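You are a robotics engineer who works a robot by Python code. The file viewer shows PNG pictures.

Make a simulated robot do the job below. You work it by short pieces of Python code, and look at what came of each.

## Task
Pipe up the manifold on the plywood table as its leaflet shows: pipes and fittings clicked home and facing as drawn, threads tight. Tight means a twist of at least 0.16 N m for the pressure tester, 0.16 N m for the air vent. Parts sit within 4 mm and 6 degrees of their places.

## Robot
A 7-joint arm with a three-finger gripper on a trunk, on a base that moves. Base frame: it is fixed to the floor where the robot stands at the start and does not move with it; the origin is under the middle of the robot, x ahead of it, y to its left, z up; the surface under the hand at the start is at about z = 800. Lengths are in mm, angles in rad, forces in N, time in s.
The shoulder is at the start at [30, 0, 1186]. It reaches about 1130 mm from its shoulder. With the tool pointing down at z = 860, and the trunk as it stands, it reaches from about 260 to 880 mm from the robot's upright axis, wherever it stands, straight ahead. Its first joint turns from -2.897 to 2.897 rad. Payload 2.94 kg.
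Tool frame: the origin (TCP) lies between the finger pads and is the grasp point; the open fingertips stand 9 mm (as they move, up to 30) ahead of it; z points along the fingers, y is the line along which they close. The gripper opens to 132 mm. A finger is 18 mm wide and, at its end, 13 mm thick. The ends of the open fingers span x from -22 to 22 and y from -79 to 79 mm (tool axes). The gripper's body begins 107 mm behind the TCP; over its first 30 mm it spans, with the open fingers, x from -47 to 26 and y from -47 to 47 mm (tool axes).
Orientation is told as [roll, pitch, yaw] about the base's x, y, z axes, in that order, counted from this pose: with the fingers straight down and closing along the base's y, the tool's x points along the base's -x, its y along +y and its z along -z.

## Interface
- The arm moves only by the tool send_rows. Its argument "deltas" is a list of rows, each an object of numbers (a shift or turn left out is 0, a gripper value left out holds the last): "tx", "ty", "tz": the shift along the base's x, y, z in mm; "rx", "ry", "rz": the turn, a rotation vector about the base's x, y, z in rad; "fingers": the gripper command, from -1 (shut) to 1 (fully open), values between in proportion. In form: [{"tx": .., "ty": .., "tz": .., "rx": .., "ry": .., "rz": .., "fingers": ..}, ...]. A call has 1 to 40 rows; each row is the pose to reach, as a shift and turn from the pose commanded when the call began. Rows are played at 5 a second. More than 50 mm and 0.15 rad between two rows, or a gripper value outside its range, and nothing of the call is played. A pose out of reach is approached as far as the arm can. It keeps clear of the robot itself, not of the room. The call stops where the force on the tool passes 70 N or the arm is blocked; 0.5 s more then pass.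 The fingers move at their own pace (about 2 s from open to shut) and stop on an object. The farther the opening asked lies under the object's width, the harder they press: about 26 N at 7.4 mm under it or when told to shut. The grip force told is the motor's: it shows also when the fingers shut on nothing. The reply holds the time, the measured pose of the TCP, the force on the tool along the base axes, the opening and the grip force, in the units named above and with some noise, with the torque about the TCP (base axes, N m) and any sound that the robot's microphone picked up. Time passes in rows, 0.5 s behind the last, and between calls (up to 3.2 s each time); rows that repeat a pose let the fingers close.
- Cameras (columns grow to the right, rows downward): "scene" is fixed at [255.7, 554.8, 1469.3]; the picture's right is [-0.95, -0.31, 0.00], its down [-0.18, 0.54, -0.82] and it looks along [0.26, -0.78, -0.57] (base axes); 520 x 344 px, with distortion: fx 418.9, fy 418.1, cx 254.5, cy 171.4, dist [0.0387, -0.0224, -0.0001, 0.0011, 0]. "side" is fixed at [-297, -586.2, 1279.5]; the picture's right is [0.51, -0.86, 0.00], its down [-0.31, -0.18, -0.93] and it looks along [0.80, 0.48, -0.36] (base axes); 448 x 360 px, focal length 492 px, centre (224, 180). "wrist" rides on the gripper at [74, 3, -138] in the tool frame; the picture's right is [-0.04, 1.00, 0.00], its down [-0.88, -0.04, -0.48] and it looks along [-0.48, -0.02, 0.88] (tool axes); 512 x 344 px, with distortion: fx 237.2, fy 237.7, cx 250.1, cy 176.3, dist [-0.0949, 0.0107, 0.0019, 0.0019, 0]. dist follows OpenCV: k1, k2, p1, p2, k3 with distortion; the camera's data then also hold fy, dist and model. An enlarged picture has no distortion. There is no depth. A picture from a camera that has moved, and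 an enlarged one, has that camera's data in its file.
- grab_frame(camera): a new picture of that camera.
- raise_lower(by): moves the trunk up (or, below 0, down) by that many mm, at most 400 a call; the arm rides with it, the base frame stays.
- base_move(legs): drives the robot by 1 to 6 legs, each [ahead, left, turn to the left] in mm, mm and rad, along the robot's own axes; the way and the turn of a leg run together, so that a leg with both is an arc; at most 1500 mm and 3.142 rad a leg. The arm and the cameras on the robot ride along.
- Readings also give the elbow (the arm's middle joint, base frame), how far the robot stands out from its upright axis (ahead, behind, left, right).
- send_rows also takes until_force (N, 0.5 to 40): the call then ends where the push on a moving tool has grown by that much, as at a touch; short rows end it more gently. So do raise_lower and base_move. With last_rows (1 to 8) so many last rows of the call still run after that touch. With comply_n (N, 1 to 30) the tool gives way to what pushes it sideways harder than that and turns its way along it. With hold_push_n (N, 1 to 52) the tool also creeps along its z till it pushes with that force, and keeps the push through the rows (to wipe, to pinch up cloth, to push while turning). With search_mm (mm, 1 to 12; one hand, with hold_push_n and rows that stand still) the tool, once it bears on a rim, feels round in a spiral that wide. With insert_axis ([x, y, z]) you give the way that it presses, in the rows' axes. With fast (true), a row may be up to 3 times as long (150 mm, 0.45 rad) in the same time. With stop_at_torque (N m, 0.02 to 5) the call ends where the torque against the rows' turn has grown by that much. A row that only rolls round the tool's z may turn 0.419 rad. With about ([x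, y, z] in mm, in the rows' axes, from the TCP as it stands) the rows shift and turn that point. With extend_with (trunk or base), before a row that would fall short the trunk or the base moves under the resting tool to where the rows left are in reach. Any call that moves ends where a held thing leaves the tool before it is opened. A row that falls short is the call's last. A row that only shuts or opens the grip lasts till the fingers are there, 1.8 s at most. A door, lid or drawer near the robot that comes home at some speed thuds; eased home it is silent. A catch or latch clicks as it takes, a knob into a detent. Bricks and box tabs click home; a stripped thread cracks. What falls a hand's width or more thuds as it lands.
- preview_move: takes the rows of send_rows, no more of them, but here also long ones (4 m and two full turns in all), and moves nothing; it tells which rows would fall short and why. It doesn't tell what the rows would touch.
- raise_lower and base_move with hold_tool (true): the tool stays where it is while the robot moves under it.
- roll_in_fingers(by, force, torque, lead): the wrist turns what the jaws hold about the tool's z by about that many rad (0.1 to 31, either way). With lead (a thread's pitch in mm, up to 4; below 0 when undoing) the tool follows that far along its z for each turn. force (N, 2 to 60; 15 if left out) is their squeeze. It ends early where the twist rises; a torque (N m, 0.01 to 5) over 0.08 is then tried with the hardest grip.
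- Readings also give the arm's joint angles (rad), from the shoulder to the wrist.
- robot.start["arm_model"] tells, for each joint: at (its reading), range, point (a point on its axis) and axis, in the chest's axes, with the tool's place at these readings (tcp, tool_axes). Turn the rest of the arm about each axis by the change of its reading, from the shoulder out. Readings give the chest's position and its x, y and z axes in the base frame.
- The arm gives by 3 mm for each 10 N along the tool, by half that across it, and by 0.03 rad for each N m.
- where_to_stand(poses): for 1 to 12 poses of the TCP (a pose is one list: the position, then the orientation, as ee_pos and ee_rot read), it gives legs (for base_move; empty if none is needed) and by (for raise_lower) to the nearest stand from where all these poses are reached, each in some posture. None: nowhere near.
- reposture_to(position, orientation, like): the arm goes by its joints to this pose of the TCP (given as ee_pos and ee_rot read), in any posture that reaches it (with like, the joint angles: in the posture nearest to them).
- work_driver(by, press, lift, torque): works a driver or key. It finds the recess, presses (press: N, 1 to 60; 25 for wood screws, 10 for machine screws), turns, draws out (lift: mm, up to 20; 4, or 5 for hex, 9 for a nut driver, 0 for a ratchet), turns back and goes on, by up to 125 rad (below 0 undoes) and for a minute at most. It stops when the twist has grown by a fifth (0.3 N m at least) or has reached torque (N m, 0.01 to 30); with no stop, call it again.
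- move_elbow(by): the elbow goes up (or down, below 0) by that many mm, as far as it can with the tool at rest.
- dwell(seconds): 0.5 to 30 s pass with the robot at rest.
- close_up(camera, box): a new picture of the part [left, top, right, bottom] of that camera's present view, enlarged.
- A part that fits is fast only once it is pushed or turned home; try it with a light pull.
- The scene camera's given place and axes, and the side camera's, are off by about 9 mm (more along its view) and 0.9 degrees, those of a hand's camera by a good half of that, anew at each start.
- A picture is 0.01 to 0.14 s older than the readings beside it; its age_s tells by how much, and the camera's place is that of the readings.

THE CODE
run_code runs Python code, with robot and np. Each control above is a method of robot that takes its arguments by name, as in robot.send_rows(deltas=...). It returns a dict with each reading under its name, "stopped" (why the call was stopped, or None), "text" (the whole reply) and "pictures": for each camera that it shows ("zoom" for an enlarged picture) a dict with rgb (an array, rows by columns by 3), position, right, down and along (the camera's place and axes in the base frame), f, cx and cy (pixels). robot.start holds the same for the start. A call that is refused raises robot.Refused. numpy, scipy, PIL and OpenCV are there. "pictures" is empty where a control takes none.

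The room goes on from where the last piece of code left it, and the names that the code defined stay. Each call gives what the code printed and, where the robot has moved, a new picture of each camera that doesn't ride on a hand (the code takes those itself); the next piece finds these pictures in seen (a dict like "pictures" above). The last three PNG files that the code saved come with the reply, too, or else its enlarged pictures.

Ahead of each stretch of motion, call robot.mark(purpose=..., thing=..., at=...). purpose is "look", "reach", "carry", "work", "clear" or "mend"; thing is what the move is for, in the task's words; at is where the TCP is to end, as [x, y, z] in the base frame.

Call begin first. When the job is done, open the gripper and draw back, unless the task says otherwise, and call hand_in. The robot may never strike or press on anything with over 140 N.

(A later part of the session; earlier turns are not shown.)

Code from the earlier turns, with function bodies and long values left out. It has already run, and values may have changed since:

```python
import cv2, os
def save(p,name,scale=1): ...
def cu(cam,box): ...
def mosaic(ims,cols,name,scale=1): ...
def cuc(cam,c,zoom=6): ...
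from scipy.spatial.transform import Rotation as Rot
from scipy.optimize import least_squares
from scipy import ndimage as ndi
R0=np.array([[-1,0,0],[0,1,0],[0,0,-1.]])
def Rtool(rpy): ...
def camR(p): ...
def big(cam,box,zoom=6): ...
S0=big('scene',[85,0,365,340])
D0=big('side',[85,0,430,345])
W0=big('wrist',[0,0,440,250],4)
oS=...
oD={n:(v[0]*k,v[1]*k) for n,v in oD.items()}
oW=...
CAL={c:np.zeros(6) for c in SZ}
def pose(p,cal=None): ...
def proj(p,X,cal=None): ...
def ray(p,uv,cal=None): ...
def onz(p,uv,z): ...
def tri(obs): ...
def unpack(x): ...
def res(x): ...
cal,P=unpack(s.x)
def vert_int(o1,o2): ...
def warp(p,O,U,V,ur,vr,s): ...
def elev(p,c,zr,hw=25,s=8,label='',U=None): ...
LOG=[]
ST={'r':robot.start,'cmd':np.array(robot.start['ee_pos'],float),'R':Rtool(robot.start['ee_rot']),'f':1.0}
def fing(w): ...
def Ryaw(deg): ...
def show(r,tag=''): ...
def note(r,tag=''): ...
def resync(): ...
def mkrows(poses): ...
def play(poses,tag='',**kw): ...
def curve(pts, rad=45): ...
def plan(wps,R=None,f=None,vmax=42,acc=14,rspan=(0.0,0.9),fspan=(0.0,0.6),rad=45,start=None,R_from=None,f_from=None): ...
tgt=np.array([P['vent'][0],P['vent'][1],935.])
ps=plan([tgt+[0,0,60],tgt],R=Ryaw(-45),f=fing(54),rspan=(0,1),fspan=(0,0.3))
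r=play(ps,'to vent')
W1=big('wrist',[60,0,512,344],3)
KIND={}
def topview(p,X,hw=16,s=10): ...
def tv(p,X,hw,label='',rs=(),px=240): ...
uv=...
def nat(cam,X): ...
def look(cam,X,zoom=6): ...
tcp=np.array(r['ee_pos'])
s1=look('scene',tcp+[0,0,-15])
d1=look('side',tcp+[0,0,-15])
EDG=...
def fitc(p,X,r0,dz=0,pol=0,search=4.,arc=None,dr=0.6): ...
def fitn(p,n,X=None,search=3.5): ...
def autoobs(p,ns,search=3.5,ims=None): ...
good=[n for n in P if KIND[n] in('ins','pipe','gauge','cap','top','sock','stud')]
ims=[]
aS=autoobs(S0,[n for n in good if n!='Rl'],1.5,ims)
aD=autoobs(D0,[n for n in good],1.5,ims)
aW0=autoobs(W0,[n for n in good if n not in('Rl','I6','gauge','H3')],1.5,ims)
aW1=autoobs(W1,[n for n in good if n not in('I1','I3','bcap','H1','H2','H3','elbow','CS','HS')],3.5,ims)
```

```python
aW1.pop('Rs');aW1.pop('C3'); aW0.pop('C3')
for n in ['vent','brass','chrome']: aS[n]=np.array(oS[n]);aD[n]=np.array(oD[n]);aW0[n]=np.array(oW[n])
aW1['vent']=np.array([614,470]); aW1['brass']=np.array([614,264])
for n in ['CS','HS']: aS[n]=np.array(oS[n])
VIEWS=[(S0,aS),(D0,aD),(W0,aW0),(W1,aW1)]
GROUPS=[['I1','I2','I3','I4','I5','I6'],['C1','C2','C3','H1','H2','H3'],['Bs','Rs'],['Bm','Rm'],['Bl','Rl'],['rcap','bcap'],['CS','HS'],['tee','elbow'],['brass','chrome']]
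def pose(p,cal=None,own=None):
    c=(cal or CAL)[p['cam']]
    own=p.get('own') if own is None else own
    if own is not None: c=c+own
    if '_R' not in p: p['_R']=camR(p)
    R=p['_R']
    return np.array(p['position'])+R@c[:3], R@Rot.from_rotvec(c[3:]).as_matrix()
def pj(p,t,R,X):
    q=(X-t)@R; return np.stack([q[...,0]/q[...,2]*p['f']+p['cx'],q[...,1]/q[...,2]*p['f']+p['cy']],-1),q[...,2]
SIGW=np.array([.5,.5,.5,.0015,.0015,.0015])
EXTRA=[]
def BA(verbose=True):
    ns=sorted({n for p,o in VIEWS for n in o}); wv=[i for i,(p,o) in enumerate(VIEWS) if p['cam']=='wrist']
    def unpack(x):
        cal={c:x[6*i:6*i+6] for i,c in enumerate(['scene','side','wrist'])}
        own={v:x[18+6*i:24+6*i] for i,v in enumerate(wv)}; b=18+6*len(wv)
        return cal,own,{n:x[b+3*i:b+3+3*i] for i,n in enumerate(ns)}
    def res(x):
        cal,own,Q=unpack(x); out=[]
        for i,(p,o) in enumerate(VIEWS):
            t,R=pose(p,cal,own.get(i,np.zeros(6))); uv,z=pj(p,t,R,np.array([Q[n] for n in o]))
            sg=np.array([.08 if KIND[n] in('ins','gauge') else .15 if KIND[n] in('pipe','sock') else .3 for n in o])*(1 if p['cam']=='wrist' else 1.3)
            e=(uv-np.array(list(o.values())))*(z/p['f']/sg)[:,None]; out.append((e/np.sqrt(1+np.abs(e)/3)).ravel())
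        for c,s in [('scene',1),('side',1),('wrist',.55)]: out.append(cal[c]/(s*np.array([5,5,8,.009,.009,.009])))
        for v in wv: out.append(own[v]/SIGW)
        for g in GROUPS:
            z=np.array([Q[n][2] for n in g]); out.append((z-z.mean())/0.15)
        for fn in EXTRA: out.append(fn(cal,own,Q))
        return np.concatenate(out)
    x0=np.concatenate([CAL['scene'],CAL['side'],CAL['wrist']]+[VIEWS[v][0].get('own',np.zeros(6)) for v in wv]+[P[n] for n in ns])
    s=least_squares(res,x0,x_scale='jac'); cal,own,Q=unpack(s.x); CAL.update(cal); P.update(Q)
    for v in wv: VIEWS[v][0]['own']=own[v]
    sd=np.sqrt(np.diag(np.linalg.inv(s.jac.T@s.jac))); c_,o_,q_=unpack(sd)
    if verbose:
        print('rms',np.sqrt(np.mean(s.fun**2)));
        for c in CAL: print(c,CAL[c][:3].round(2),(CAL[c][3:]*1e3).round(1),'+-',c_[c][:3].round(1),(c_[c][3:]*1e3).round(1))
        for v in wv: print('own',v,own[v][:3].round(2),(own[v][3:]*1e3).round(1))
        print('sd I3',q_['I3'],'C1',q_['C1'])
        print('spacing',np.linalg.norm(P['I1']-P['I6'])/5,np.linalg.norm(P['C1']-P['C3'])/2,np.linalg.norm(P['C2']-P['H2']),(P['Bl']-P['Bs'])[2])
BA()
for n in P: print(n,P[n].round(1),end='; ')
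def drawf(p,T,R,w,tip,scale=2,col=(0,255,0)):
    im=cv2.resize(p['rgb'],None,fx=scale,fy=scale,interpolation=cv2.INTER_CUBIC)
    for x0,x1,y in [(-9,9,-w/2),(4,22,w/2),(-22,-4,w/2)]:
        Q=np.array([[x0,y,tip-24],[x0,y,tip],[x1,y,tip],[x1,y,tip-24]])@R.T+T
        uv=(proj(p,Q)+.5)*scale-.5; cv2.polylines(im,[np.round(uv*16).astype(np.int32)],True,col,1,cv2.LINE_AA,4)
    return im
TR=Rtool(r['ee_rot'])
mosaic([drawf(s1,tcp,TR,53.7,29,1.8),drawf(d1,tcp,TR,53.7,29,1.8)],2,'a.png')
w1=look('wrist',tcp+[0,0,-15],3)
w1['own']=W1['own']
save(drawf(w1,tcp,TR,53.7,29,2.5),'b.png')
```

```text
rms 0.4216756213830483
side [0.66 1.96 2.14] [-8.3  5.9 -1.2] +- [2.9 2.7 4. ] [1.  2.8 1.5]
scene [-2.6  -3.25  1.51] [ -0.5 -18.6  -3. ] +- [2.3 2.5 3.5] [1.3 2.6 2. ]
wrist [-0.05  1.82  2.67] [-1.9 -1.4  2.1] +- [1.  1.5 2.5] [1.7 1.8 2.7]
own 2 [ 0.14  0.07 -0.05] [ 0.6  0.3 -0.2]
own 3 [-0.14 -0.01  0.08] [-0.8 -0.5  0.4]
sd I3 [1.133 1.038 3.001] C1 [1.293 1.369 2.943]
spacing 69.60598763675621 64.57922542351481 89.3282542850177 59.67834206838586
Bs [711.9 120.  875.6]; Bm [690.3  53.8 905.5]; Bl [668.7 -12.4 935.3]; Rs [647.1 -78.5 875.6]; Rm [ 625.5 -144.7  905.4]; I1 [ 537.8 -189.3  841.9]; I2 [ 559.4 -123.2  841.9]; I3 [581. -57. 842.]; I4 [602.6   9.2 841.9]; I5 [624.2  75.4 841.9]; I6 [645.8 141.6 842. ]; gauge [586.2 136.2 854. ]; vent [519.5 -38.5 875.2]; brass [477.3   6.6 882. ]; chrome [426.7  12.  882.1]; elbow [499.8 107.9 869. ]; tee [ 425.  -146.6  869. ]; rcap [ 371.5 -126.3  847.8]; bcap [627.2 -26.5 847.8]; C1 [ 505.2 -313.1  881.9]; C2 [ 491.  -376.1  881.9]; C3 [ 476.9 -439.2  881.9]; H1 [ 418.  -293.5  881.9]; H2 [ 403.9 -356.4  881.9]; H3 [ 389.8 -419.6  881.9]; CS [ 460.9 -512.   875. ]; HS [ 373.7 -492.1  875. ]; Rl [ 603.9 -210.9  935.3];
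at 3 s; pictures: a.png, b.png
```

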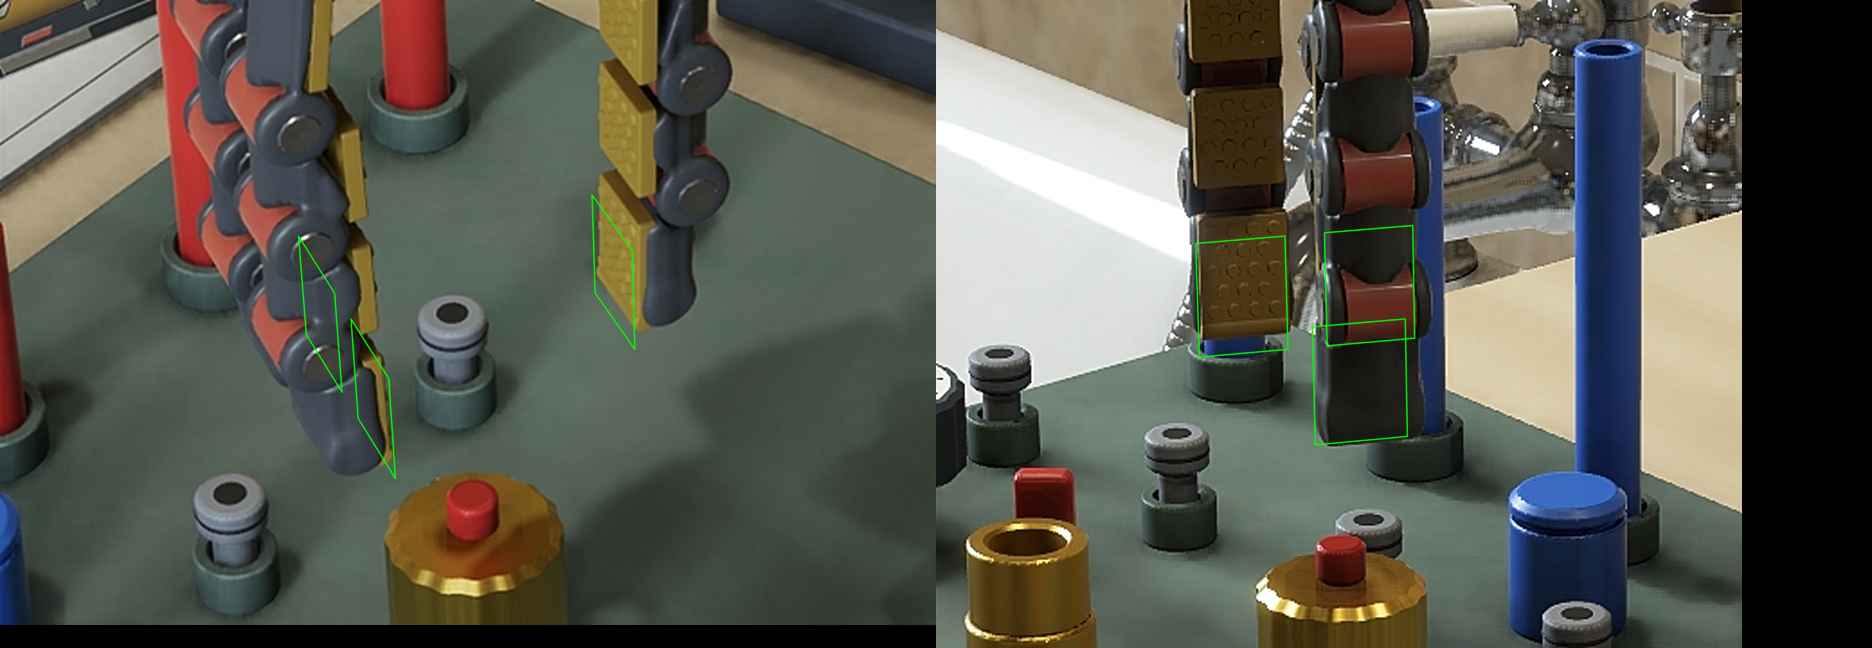

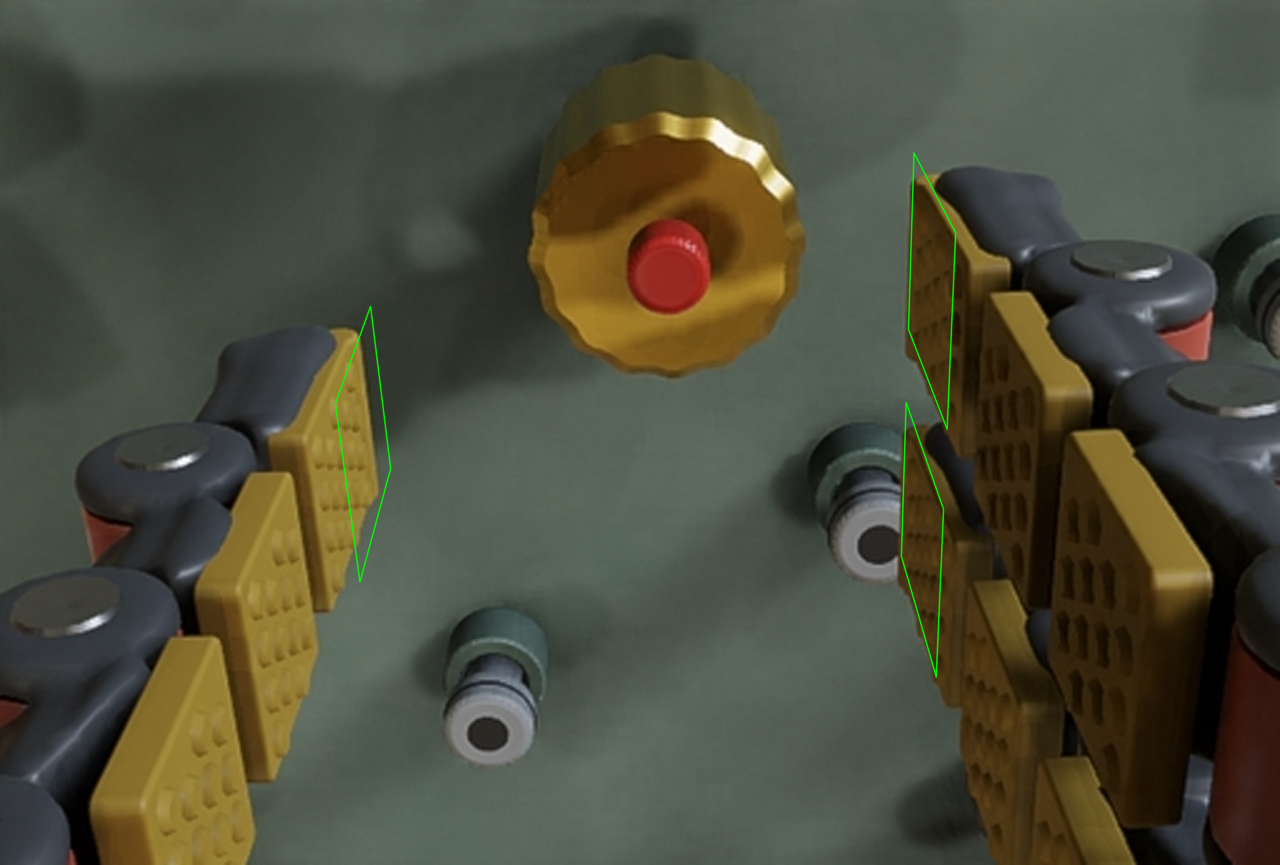

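```python
MS=[]
def wristpose():
    p=robot.grab_frame(camera='wrist')['pictures']['wrist']; p['cam']='wrist'; return p
def mount():
    return Rot.from_matrix(np.array([m[1] for m in MS])).mean().as_matrix()
def addms(p,rr):
    TR=Rtool(rr['ee_rot']); MS.append(((p['position']-np.array(rr['ee_pos']))@TR,TR.T@camR(p)))
addms(W0,robot.start); addms(W1,r)
p=wristpose(); print(p['position'],p['right'],p['along'],p['age_s'])
r=note(robot.dwell(seconds=0.5),'dwell'); print(r['joint angles'],r['chest position'])
p=wristpose(); print(p['position'],p['right'],p['along'],p['age_s']); addms(p,r); print(MS[-1])
w2=look('wrist',tcp+[0,0,-15],3); w2['own']=W1['own']
for q in (w1,w2):
    print(q['position'],[proj(q,fitn(q,n)[0]).round(2) for n in ['I2']],q['cx'],q['cy'])
```

```text
[ 466.7   13.2 1074.8] [ 0.739  0.673 -0.   ] [ 0.321 -0.352 -0.879] 0.03
dwell t 3.2 pos [516.7, -39.8, 938.3] rot [ -0.11  -0.17 -45.15] F [-0.4, -0.3, 0.3] T [-0.01, -0.02, 0.02] w 53.7 ff 0.0 stopped None
   | mean force: [-0.14, -0.32, 0.44]
[0.084, 0.206, 0.559, 1.822, -0.003, 0.55, 0.709] [5.2, 2.0, 1185.5]
[ 466.8   13.4 1075.3] [ 0.739  0.674 -0.001] [ 0.32  -0.352 -0.879] 0.038
(array([  72.497,    1.869, -137.222]), array([[-0.044, -0.88 , -0.473],
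       [ 0.999, -0.039, -0.02 ],
       [-0.001, -0.474,  0.881]]))
[ 466.7   13.2 1074.8] [array([194.69, 293.23])] 250.8 218.1
[ 466.8   13.4 1075.3] [array([196.53, 291.87])] 252.4 217.8
at 3 s; pictures: scene, side, 153_zoom.png
```

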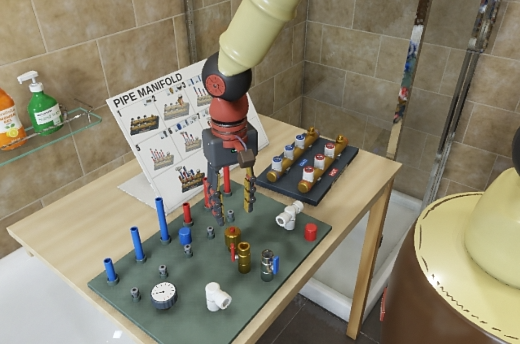

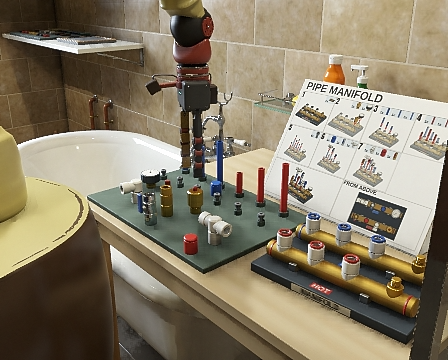

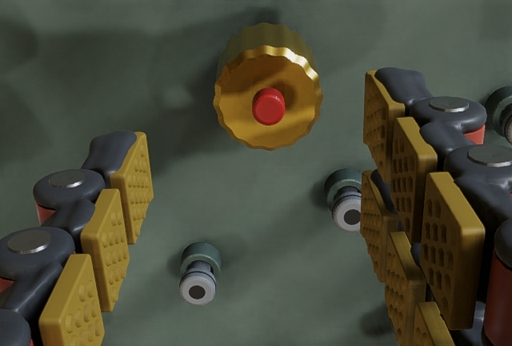

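```python
MOFF=np.array([74,3,-138.])
def toolpose(p=None):
    p=p or wristpose(); R=camR(p)@mount().T; return np.array(p['position'])-R@MOFF,R
def sync():
    # take the measured (camera-based) tool pose as the origin of the next rows
    T,R=toolpose(); ST['cmd']=T; return T
T=sync(); print(T)
g=np.array([P['vent'][0],P['vent'][1],866.])
robot.mark(purpose='reach',thing='air vent',at=g.tolist())
ps=plan([g+[0,0,35],g],acc=9,vmax=25)
ps+=[(g,ST['R'],-1.0)]
r=play(ps,'grasp vent'); p=wristpose(); addms(p,r); print(toolpose(p)[0],MS[-1][0])
T,TR=toolpose()
s1=look('scene',T+[0,0,-25]); d1=look('side',T+[0,0,-25]); w1=look('wrist',T+[0,0,-15],3)
mosaic([s1,d1,w1],2,'a.png',1.6)
```

```text
[516.903 -41.481 937.435]
grasp vent t 5.6 pos [517.5, -38.2, 863.7] rot [ -0.11  -0.17 -45.15] F [0.5, -0.1, 0.8] T [0.0, 0.0, 0.04] w 33.3 ff 26.1 stopped None
   | joints allow a turn about the tool's z of: [2.269, -3.665]
[517.172 -38.174 863.721] [  74.407    3.065 -137.93 ]
at 6 s; pictures: scene, side, a.png
```

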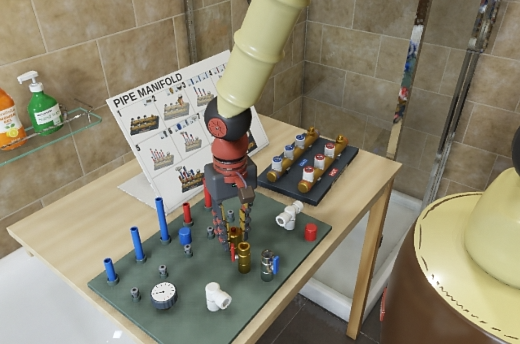

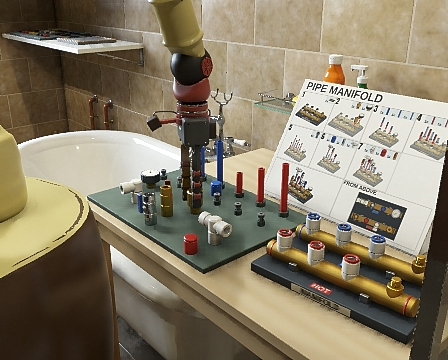

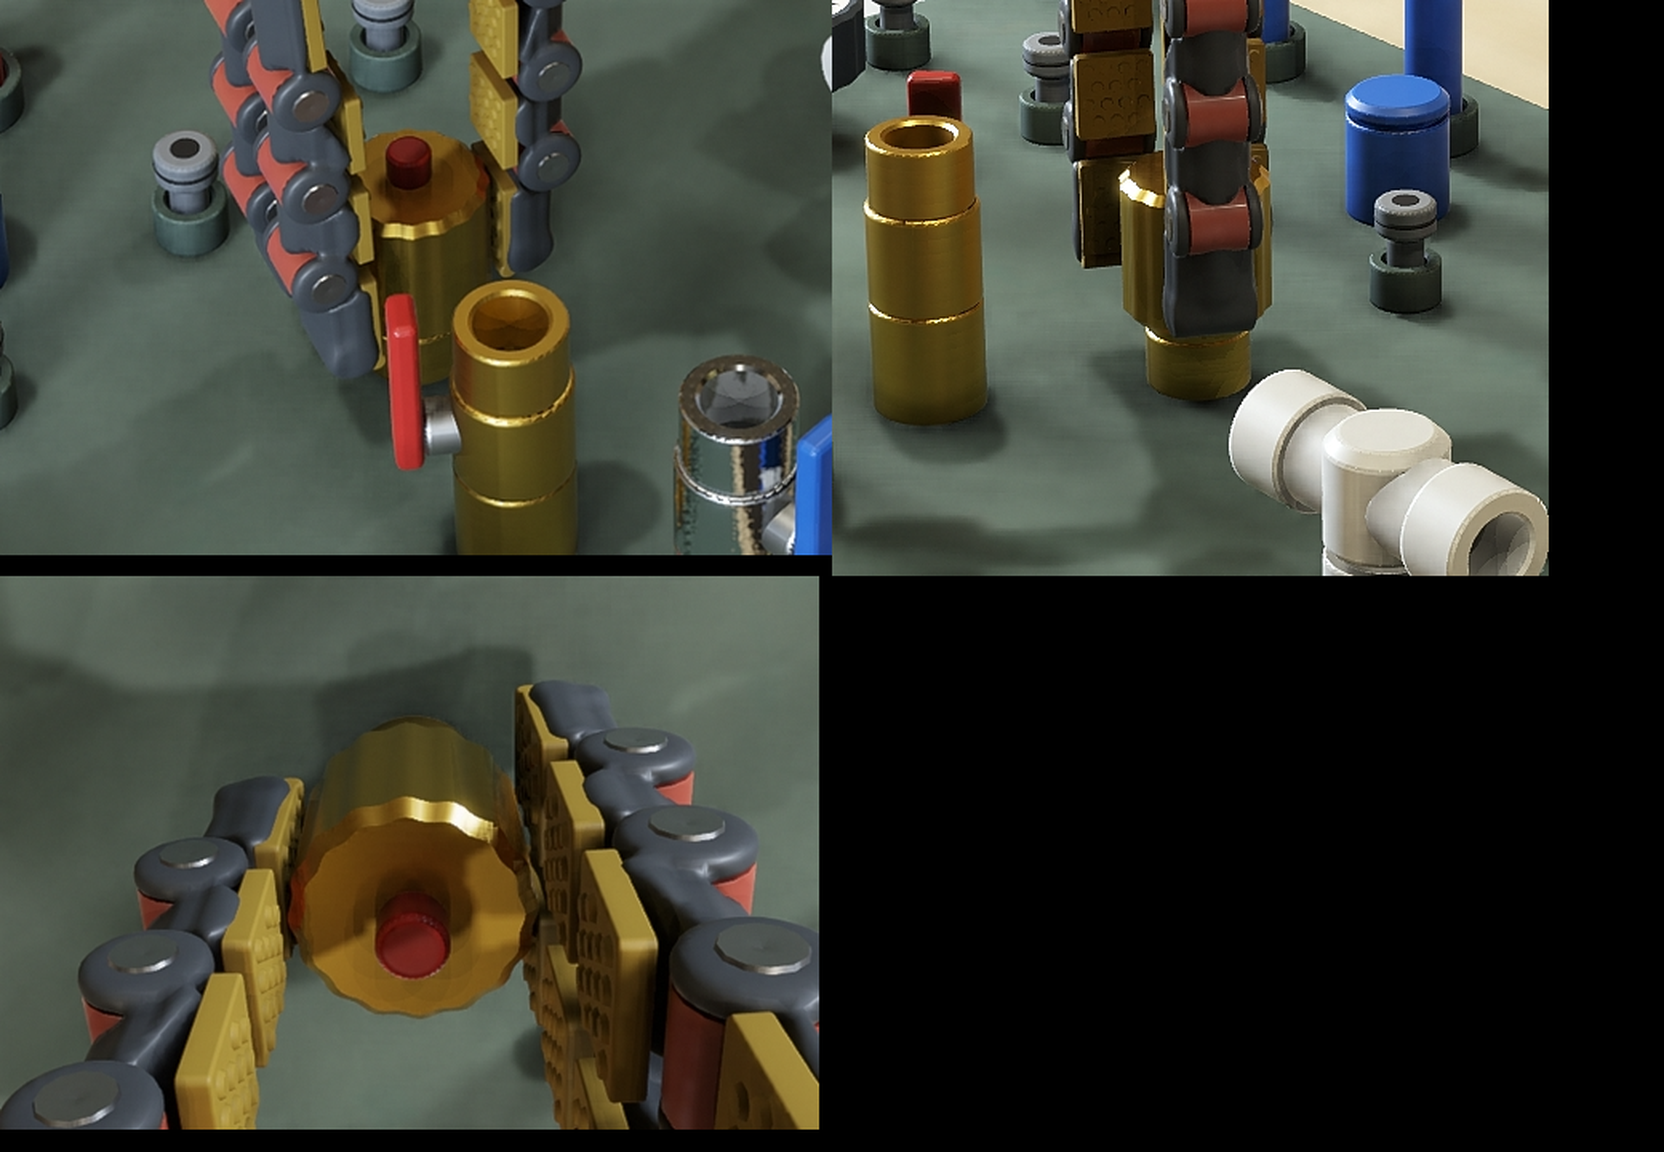

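```python
def addview(ns,zoom=4,search=3.5,minscore=None,fname='a.png',add=True):
    # one enlarged wrist picture per feature, all merged as observations of one view
    base=wristpose(); v=dict(cam='wrist',position=base['position'],right=base['right'],down=base['down'],along=base['along'],f=1000.,cx=0.,cy=0.)
    t,R=pose(v); o={}; ims=[]
    for n in ns:
        q=(P[n]-t)@R
        if q[2]<40 or abs(q[0]/q[2])>1.25 or abs(q[1]/q[2])>.8: continue
        uv=nat('wrist',P[n])
        if not(8<uv[0]<504 and 8<uv[1]<336): continue
        z=cuc('wrist',uv,zoom); z['cam']='wrist'
        ft=fitn(z,n,search=search)
        if ft is None: continue
        ms={'ins':2.6,'pipe':2.2,'gauge':2.8,'sock':1.6}.get(KIND[n],0.9)
        ok=ft[2]>ms
        ims.append(tv(z,ft[0]+[0,0,EDG[KIND[n]][0][1]],max(ft[1]*1.35,9),'%s %.1f %.1f %s'%(n,ft[1],ft[2],'' if ok else 'X'),[ft[1]],px=160))
        if ok: o[n]=proj(v,ft[0])
    if ims and fname: mosaic(ims,10,fname)
    if add and len(o)>=2: VIEWS.append((v,o))
    return v,o
v,o=addview(['I1','I2','I3','I4','I5','I6','Bs','Bm','Bl','Rs','Rm','Rl','gauge','rcap','bcap','tee','C1','C2','H1'],search=4.5)
print(list(o)); BA()
```

```text
['I2', 'I4', 'I5', 'rcap', 'bcap', 'tee']
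rms 0.48231299682230483
side [0.71 2.47 1.05] [-8.1  5.9 -1.2] +- [2.9 2.7 3.1] [1.  2.8 1.5]
scene [-2.77 -2.97  0.29] [ -0.6 -18.8  -2.9] +- [2.3 2.4 2.9] [1.3 2.6 2. ]
wrist [0.08 2.03 2.83] [-1.8 -0.8  2.3] +- [1.  1.5 2.5] [1.6 1.7 2.7]
own 2 [ 0.14  0.08 -0.07] [ 0.6 -0.1 -0.3]
own 3 [ 0.1  -0.31  0.16] [-0.7 -0.8  0.2]
own 4 [-0.24  0.29 -0.05] [-0.1  0.8  0.2]
sd I3 [0.995 0.939 2.867] C1 [1.205 1.123 2.838]
spacing 69.7233823317554 64.68345627360101 89.47881237637425 59.77148799164445
at 6 s; pictures: a.png
```

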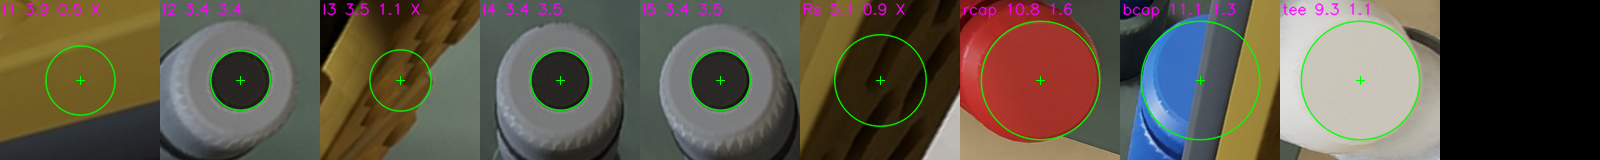

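```python
VIEWS[-1][1].pop('bcap')
def cylu(p,c,r0,zr,search=5.,s=10,dr=.5):
    t,_=pose(p); d=np.array([c[0]-t[0],c[1]-t[1],0]); d/=np.linalg.norm(d); U=np.array([d[1],-d[0],0]); hw=r0+search+2
    im=np.sqrt(warp(p,[c[0],c[1],0],U,[0,0,1],(-hw,hw),zr,s).astype(np.float32)+10)
    g=np.linalg.norm(ndi.gaussian_filter(im,(3,1.8,0),order=(0,1,0)),axis=2); g=np.sqrt(g+.002).mean(0); us=-hw+np.arange(len(g))/s
    a=np.arange(-search,search,.05)[:,None]; rr=(r0+np.arange(-dr,dr+.01,.05))[None]
    sc=np.sqrt(np.interp(a-rr,us,g)*np.interp(a+rr,us,g)); i,j=np.unravel_index(sc.argmax(),sc.shape)
    return a[i,0],rr[0,j],sc[i,j],U
def cylxy(ps,c,r0,zr,search=5.,ims=None,view=None,lab=''):
    A=[];b=[];info=[]
    for p in ps:
        u,rr,sc,U=cylu(p,c,r0,zr,search); A.append(U[:2]); b.append(u); info.append((p['cam'],round(u,2),round(rr,2),round(float(sc),2)))
        if ims is not None:
            vz=view or (zr[0]-20,zr[1]+15); hw=25; s=8
            im=elev(p,c,vz,hw,s,lab)
            for e in (u-rr,u+rr): cv2.line(im,(int((e+hw)*s),int((vz[1]-zr[0])*s)),(int((e+hw)*s),int((vz[1]-zr[1])*s)),(0,255,0),1)
            ims.append(im)
    x=np.linalg.lstsq(np.array(A),np.array(b),rcond=None)[0]
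    return np.array(c[:2])+x,info
T,TR=toolpose()
q=fitc(w1,P['vent'],4.9,-1.0,0,4); print('vent top in hand',q, (q[0]-T)@TR)
h=np.array([P['HS'][0],P['HS'][1],931.])
robot.mark(purpose='carry',thing='air vent',at=[h[0],h[1],920.])
c0=ST['cmd']
ps=plan([c0+[0,0,110],h+[0,0,45],h],R=Ryaw(-80),rspan=(0.15,0.85),rad=70); print(len(ps))
pv=robot.preview_move(deltas=mkrows(ps)); print(pv['text'])
```

```text
vent top in hand (array([518.578, -38.895, 874.612]), np.float64(4.840000000000001), np.float64(2.096381969494163)) [ -1.547   0.454 -10.886]
17
every row is in reach
at 6 s; pictures: scene, side
```

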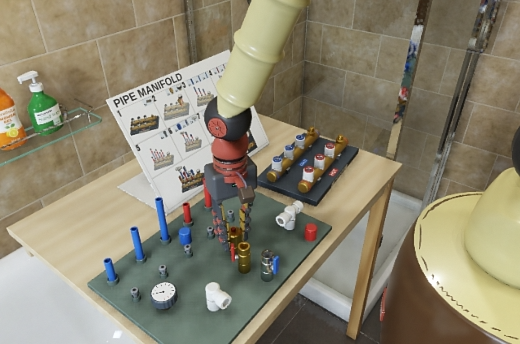

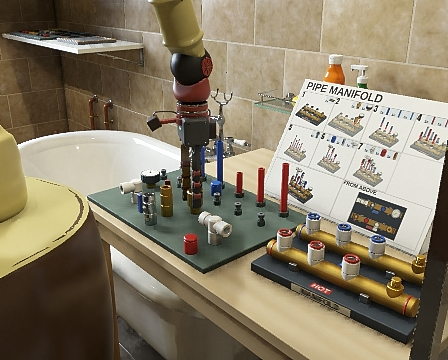

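```python
h=np.array([P['HS'][0],P['HS'][1],932.])-Ryaw(-80)@np.array([-1.2,0.3,0])
ps=plan([c0+[0,0,110],h+[0,0,45],h],R=Ryaw(-80),rspan=(0.15,0.85),rad=70)
r=play(ps,'vent to HS'); p=wristpose(); addms(p,r); T,TR=toolpose(p); print('cmd',ST['cmd'],'T',T,MS[-1][0], r['joint angles'])
s1=look('scene',P['HS']+[0,0,15]); d1=look('side',P['HS']+[0,0,15]); w1=look('wrist',P['HS']+[0,0,15],3)
ims=[]
zb=T[2]-48.2
print('nut',cylxy([s1,d1],P['HS'],12,(zb+2,zb+10),ims=ims,view=(855,930)))
print('stud',cylxy([s1,d1],P['HS'],7,(866,873),search=2,ims=ims,view=(855,930)),P['HS'])
mosaic(ims,4,'a.png'); mosaic([s1,d1,w1],3,'b.png',1.25)
```

```text
vent to HS t 10.1 pos [373.1, -490.2, 930.8] rot [  0.11  -0.06 -80.04] F [-0.2, -0.1, -0.9] T [-0.03, 0.0, -0.01] w 33.3 ff 25.5 stopped None
   | joints allow a turn about the tool's z of: [2.443, -3.316]
cmd [ 373.38  -491.533  932.   ] T [ 373.229 -491.622  929.022] [  72.671    3.105 -136.167] [0.963, 0.431, 0.487, 1.527, 0.0, 0.691, 0.433]
nut (array([ 373.545, -490.034]), [('scene', np.float64(0.05), np.float64(11.85), 0.64), ('side', np.float64(-2.65), np.float64(11.95), 0.91)])
stud (array([ 373.553, -492.86 ]), [('scene', np.float64(0.35), np.float64(7.15), 0.43), ('side', np.float64(0.15), np.float64(7.05), 1.07)]) [ 373.884 -492.662  874.353]
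at 10 s; pictures: scene, side, a.png, b.png
```

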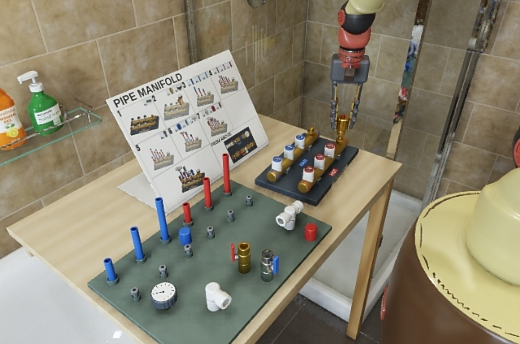

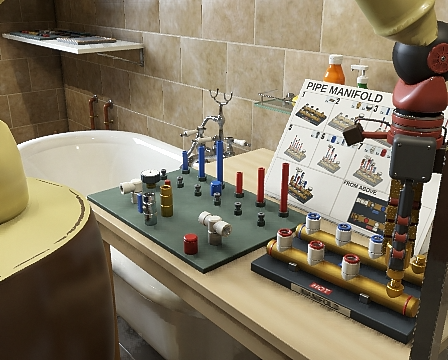

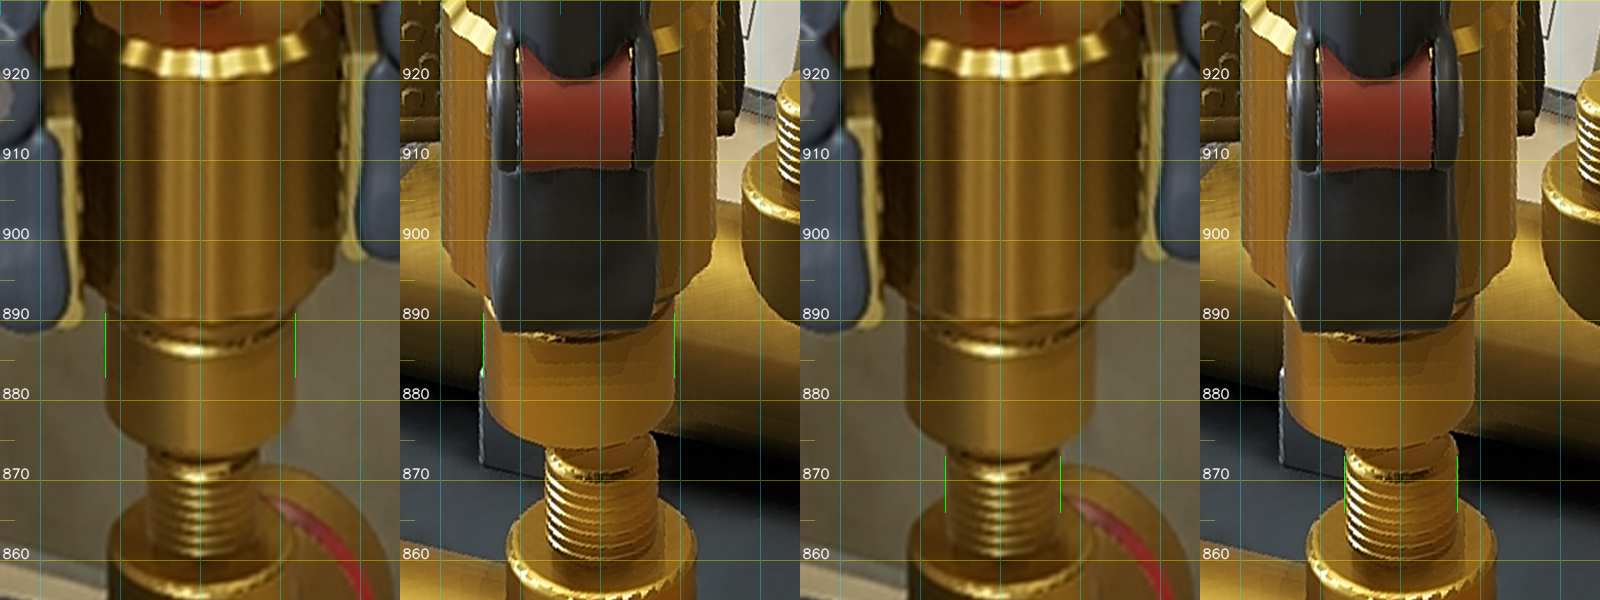

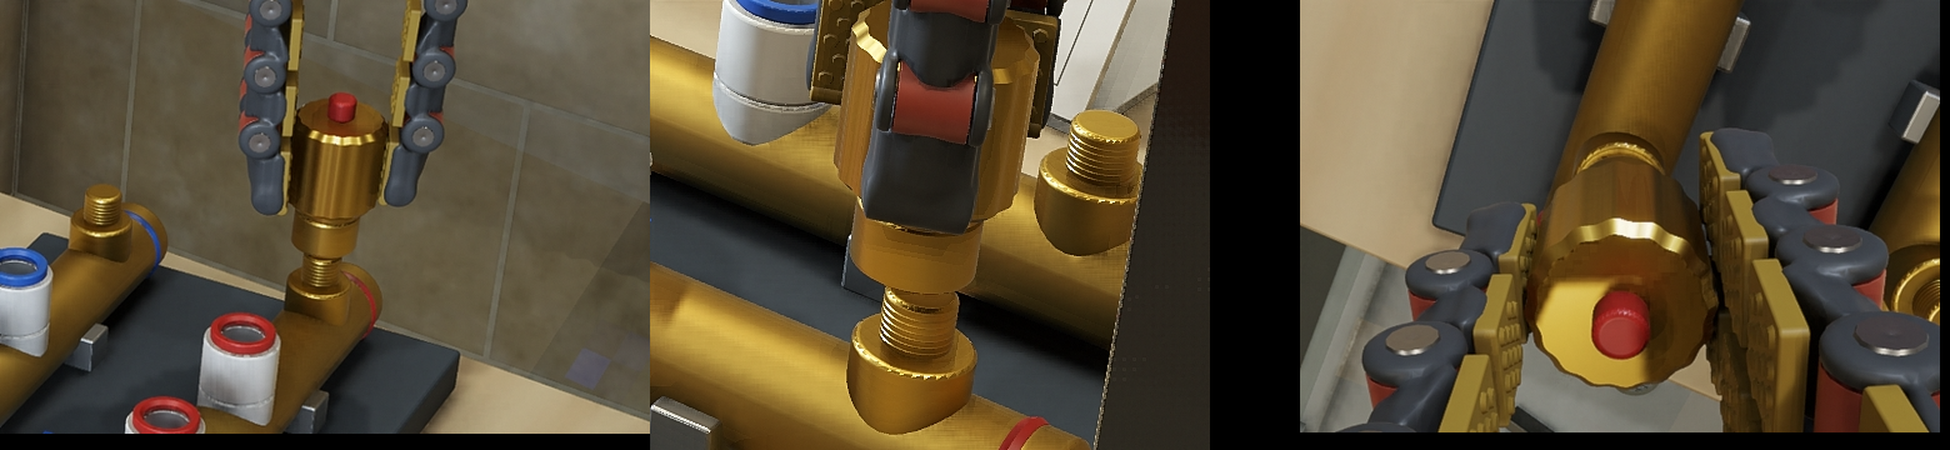

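```python
v,o=addview(['C1','C2','C3','H1','H2','H3','CS'],search=4.5,fname='c.png'); print(list(o)); BA()
wf=wristpose(); save(wf,'b.png',2)
print(P['HS'],P['CS'],P['vent'])
print('nut',cylxy([s1,d1],P['HS'],12,(zb+2,zb+10)))
print('stud',cylxy([s1,d1],P['HS'],7,(866,873),search=2))
```

```text
['C2', 'C3', 'H3', 'CS']
rms 0.4309120097038956
side [ 2.86  3.03 -3.05] [-8.5  4.  -1.6] +- [1.6 2.6 1.8] [1.  1.8 1.2]
scene [-1.07 -2.86 -2.23] [ -0.7 -20.1  -4.3] +- [1.6 2.4 2.2] [1.2 1.8 1.4]
wrist [-0.41  1.52  2.63] [-1.1 -0.3  0.6] +- [0.8 1.4 2.5] [1.5 1.4 1.7]
own 2 [ 0.23  0.19 -0.5 ] [ 0.3  0.3 -0.3]
own 3 [ 0.03 -0.18  0.33] [-1.  -0.8  0. ]
own 4 [-0.26  0.28  0.32] [-0.1  0.6 -0. ]
own 5 [-0.01 -0.24 -0.11] [ 0.7 -0.2  0.3]
sd I3 [0.982 0.931 2.798] C1 [0.965 0.88  2.785]
spacing 69.98301234384256 64.92814384558241 89.80605565275793 60.003742871154714
[ 373.708 -494.876  873.431] [ 461.789 -514.642  873.438] [519.413 -38.529 873.656]
nut (array([ 373.359, -492.198]), [('scene', np.float64(0.05), np.float64(11.85), 0.66), ('side', np.float64(-2.7), np.float64(12.0), 0.88)])
stud (array([ 373.377, -495.074]), [('scene', np.float64(0.35), np.float64(7.05), 0.51), ('side', np.float64(0.15), np.float64(7.15), 1.17)])
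at 10 s; pictures: c.png, b.png
```

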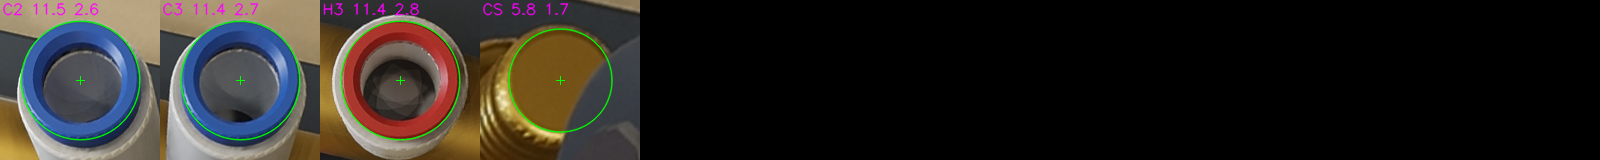

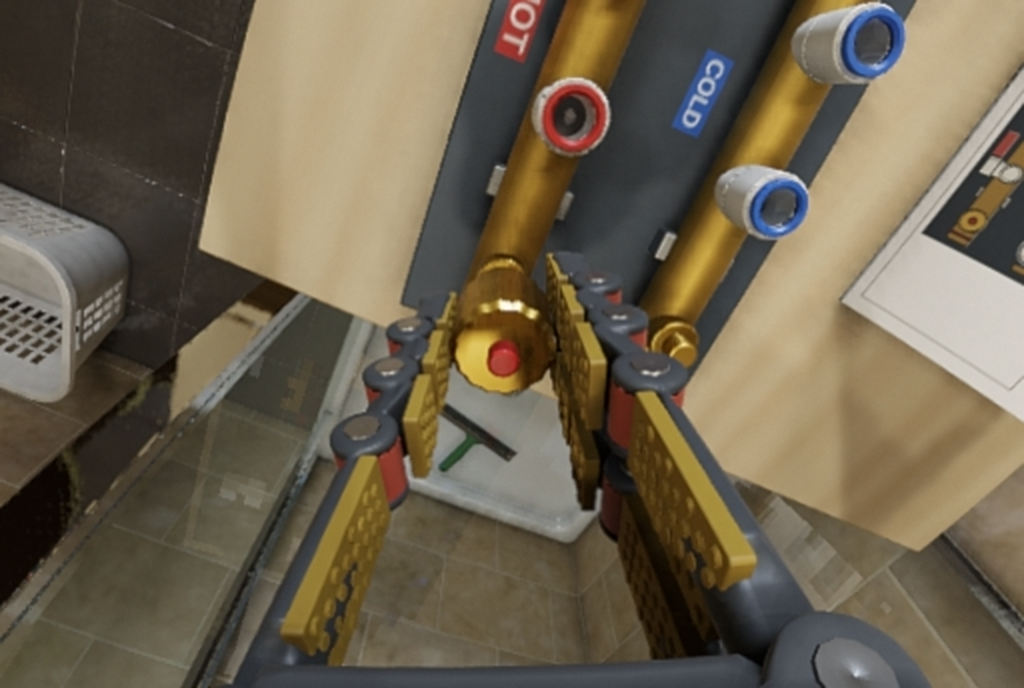

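```python
T=sync(); R_=ST['R']
robot.mark(purpose='carry',thing='air vent',at=[float(T[0]),float(T[1]-2.9),918.])
ps=[(T+[0,-2.0,-1.2],R_,None),(T+[0,-2.9,-2.6],R_,None)]+[(T+[0,-2.9,-2.6-1.6*i],R_,None) for i in range(1,10)]
r=play(ps,'vent down',until_force=4); p=wristpose(); addms(p,r); T,TR=toolpose(p); print('T',T,MS[-1][0])
s1=look('scene',P['HS']+[0,0,15]); d1=look('side',P['HS']+[0,0,15])
ims=[]
zb=T[2]-49.5
print('nut',cylxy([s1,d1],P['HS'],12,(zb+3,zb+10),ims=ims,view=(850,925)))
print('body',cylxy([s1,d1],P['HS'],17,(zb+25,zb+45),ims=ims,view=(850,925)))
mosaic(ims,4,'a.png')
```

```text
vent down t 12.6 pos [373.0, -493.1, 916.6] rot [ -0.17   0.   -79.98] F [0.2, 0.7, -1.0] T [-0.02, 0.07, -0.01] w 33.3 ff 26.0 stopped stopped in row 10: the force on the tool changed by as much as was asked; the commanded pose now lies on the row's line, as far along as the tool got
   | joints allow a turn about the tool's z of: [2.443, -3.316]
   | stopped in row 10: the force on the tool changed by as much as was asked; the commanded pose now lies on the row's line, as far along as the tool got
T [ 372.604 -494.571  916.433] [  72.856    2.197 -137.707]
nut (array([ 373.427, -495.067]), [('scene', np.float64(0.3), np.float64(11.9), 0.7), ('side', np.float64(0.15), np.float64(12.05), 1.13)])
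body (array([ 372.822, -495.052]), [('scene', np.float64(0.9), np.float64(16.6), 0.85), ('side', np.float64(0.05), np.float64(17.35), 1.12)])
at 13 s; pictures: scene, side, a.png
```

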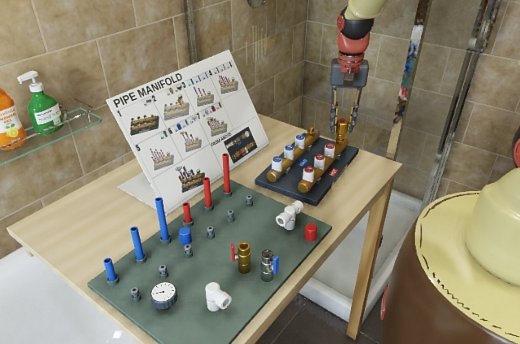

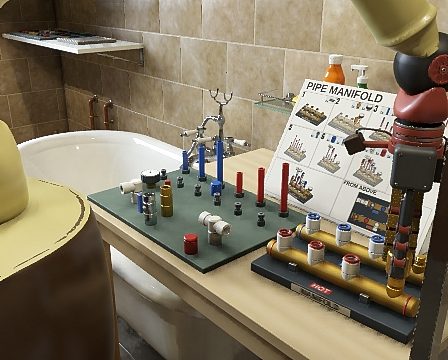

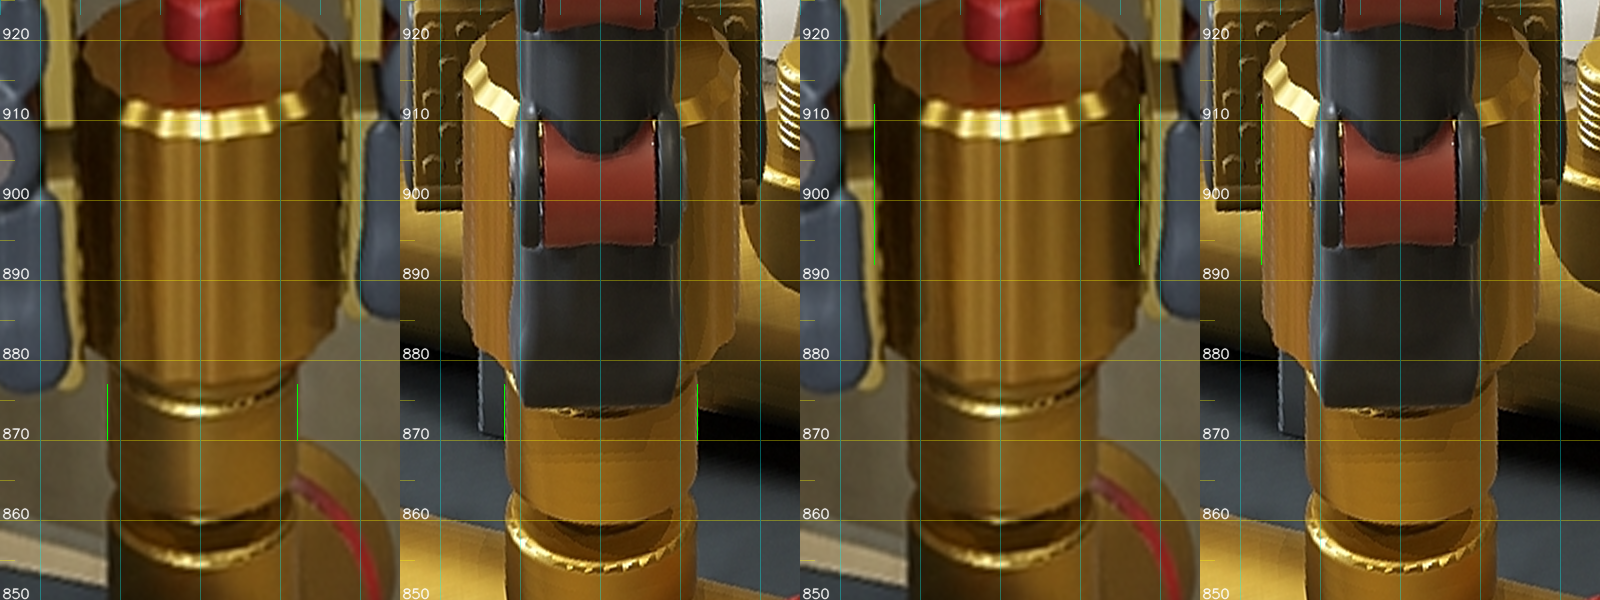

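```python
robot.mark(purpose='work',thing='air vent',at=[float(T[0]),float(T[1]),912.])
d_prev=d1
r=note(robot.roll_in_fingers(by=6.3,lead=1.5,torque=0.25,force=15),'roll vent'); resync(); print(r['joint angles'])
T,TR=toolpose(); print(T)
s1=look('scene',P['HS']+[0,0,15]); d1=look('side',P['HS']+[0,0,15])
mosaic([elev(q,P['HS'],(850,930),25,9) for q in (d_prev,d1,s1)],3,'a.png')
```

```text
roll vent t 40.2 pos [371.4, -495.6, 916.2] rot [ -0.4    0.46 -81.13] F [0.1, 0.0, 0.6] T [0.0, 0.0, -0.01] w 50.2 ff 0.0 stopped None
   | mean force: [0.02, -0.05, -0.03]
   | fingers rolled: 6.301
   | strokes: 4
[0.967, 0.442, 0.532, 1.477, -0.005, 0.696, 0.452]
[ 372.635 -495.055  915.506]
at 40 s; pictures: scene, side, a.png
```

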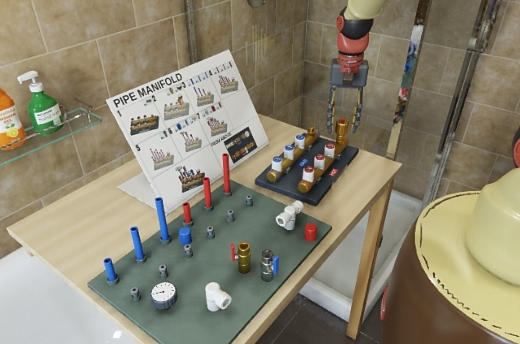

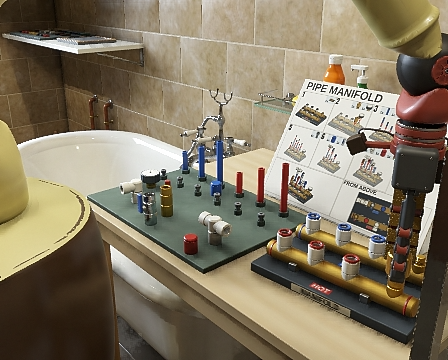

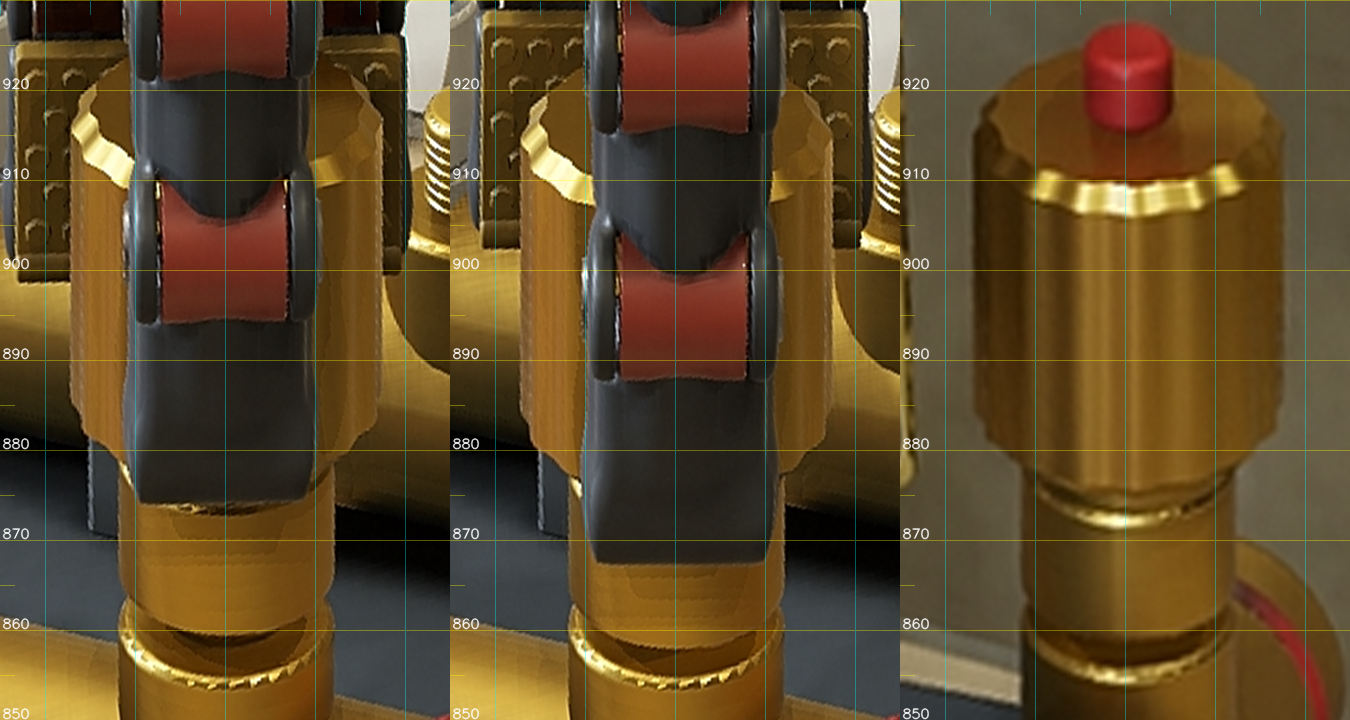

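```python
d_prev=d1
r=note(robot.roll_in_fingers(by=22,lead=1.5,torque=0.25,force=15),'roll vent'); resync(); print(r['joint angles'])
T,TR=toolpose(); print(T)
s1=look('scene',P['HS']+[0,0,15]); d1=look('side',P['HS']+[0,0,15])
mosaic([elev(q,P['HS'],(850,930),25,9) for q in (d_prev,d1,s1)],3,'a.png')
```

```text
roll vent t 97.0 pos [373.6, -496.5, 913.5] rot [  0.17   0.57 -20.91] F [0.1, 0.2, 0.6] T [-0.01, -0.03, 0.0] w 49.3 ff 0.1 stopped the twist at the wrist rose to the torque asked for
   | mean force: [0.28, 0.34, -0.09]
   | fingers rolled: 12.462
   | strokes: 7
   | stopped: the twist at the wrist rose to the torque asked for
[0.965, 0.428, 0.572, 1.443, -0.005, 0.702, -0.597]
[ 374.968 -496.327  913.157]
at 97 s; pictures: scene, side, a.png
```

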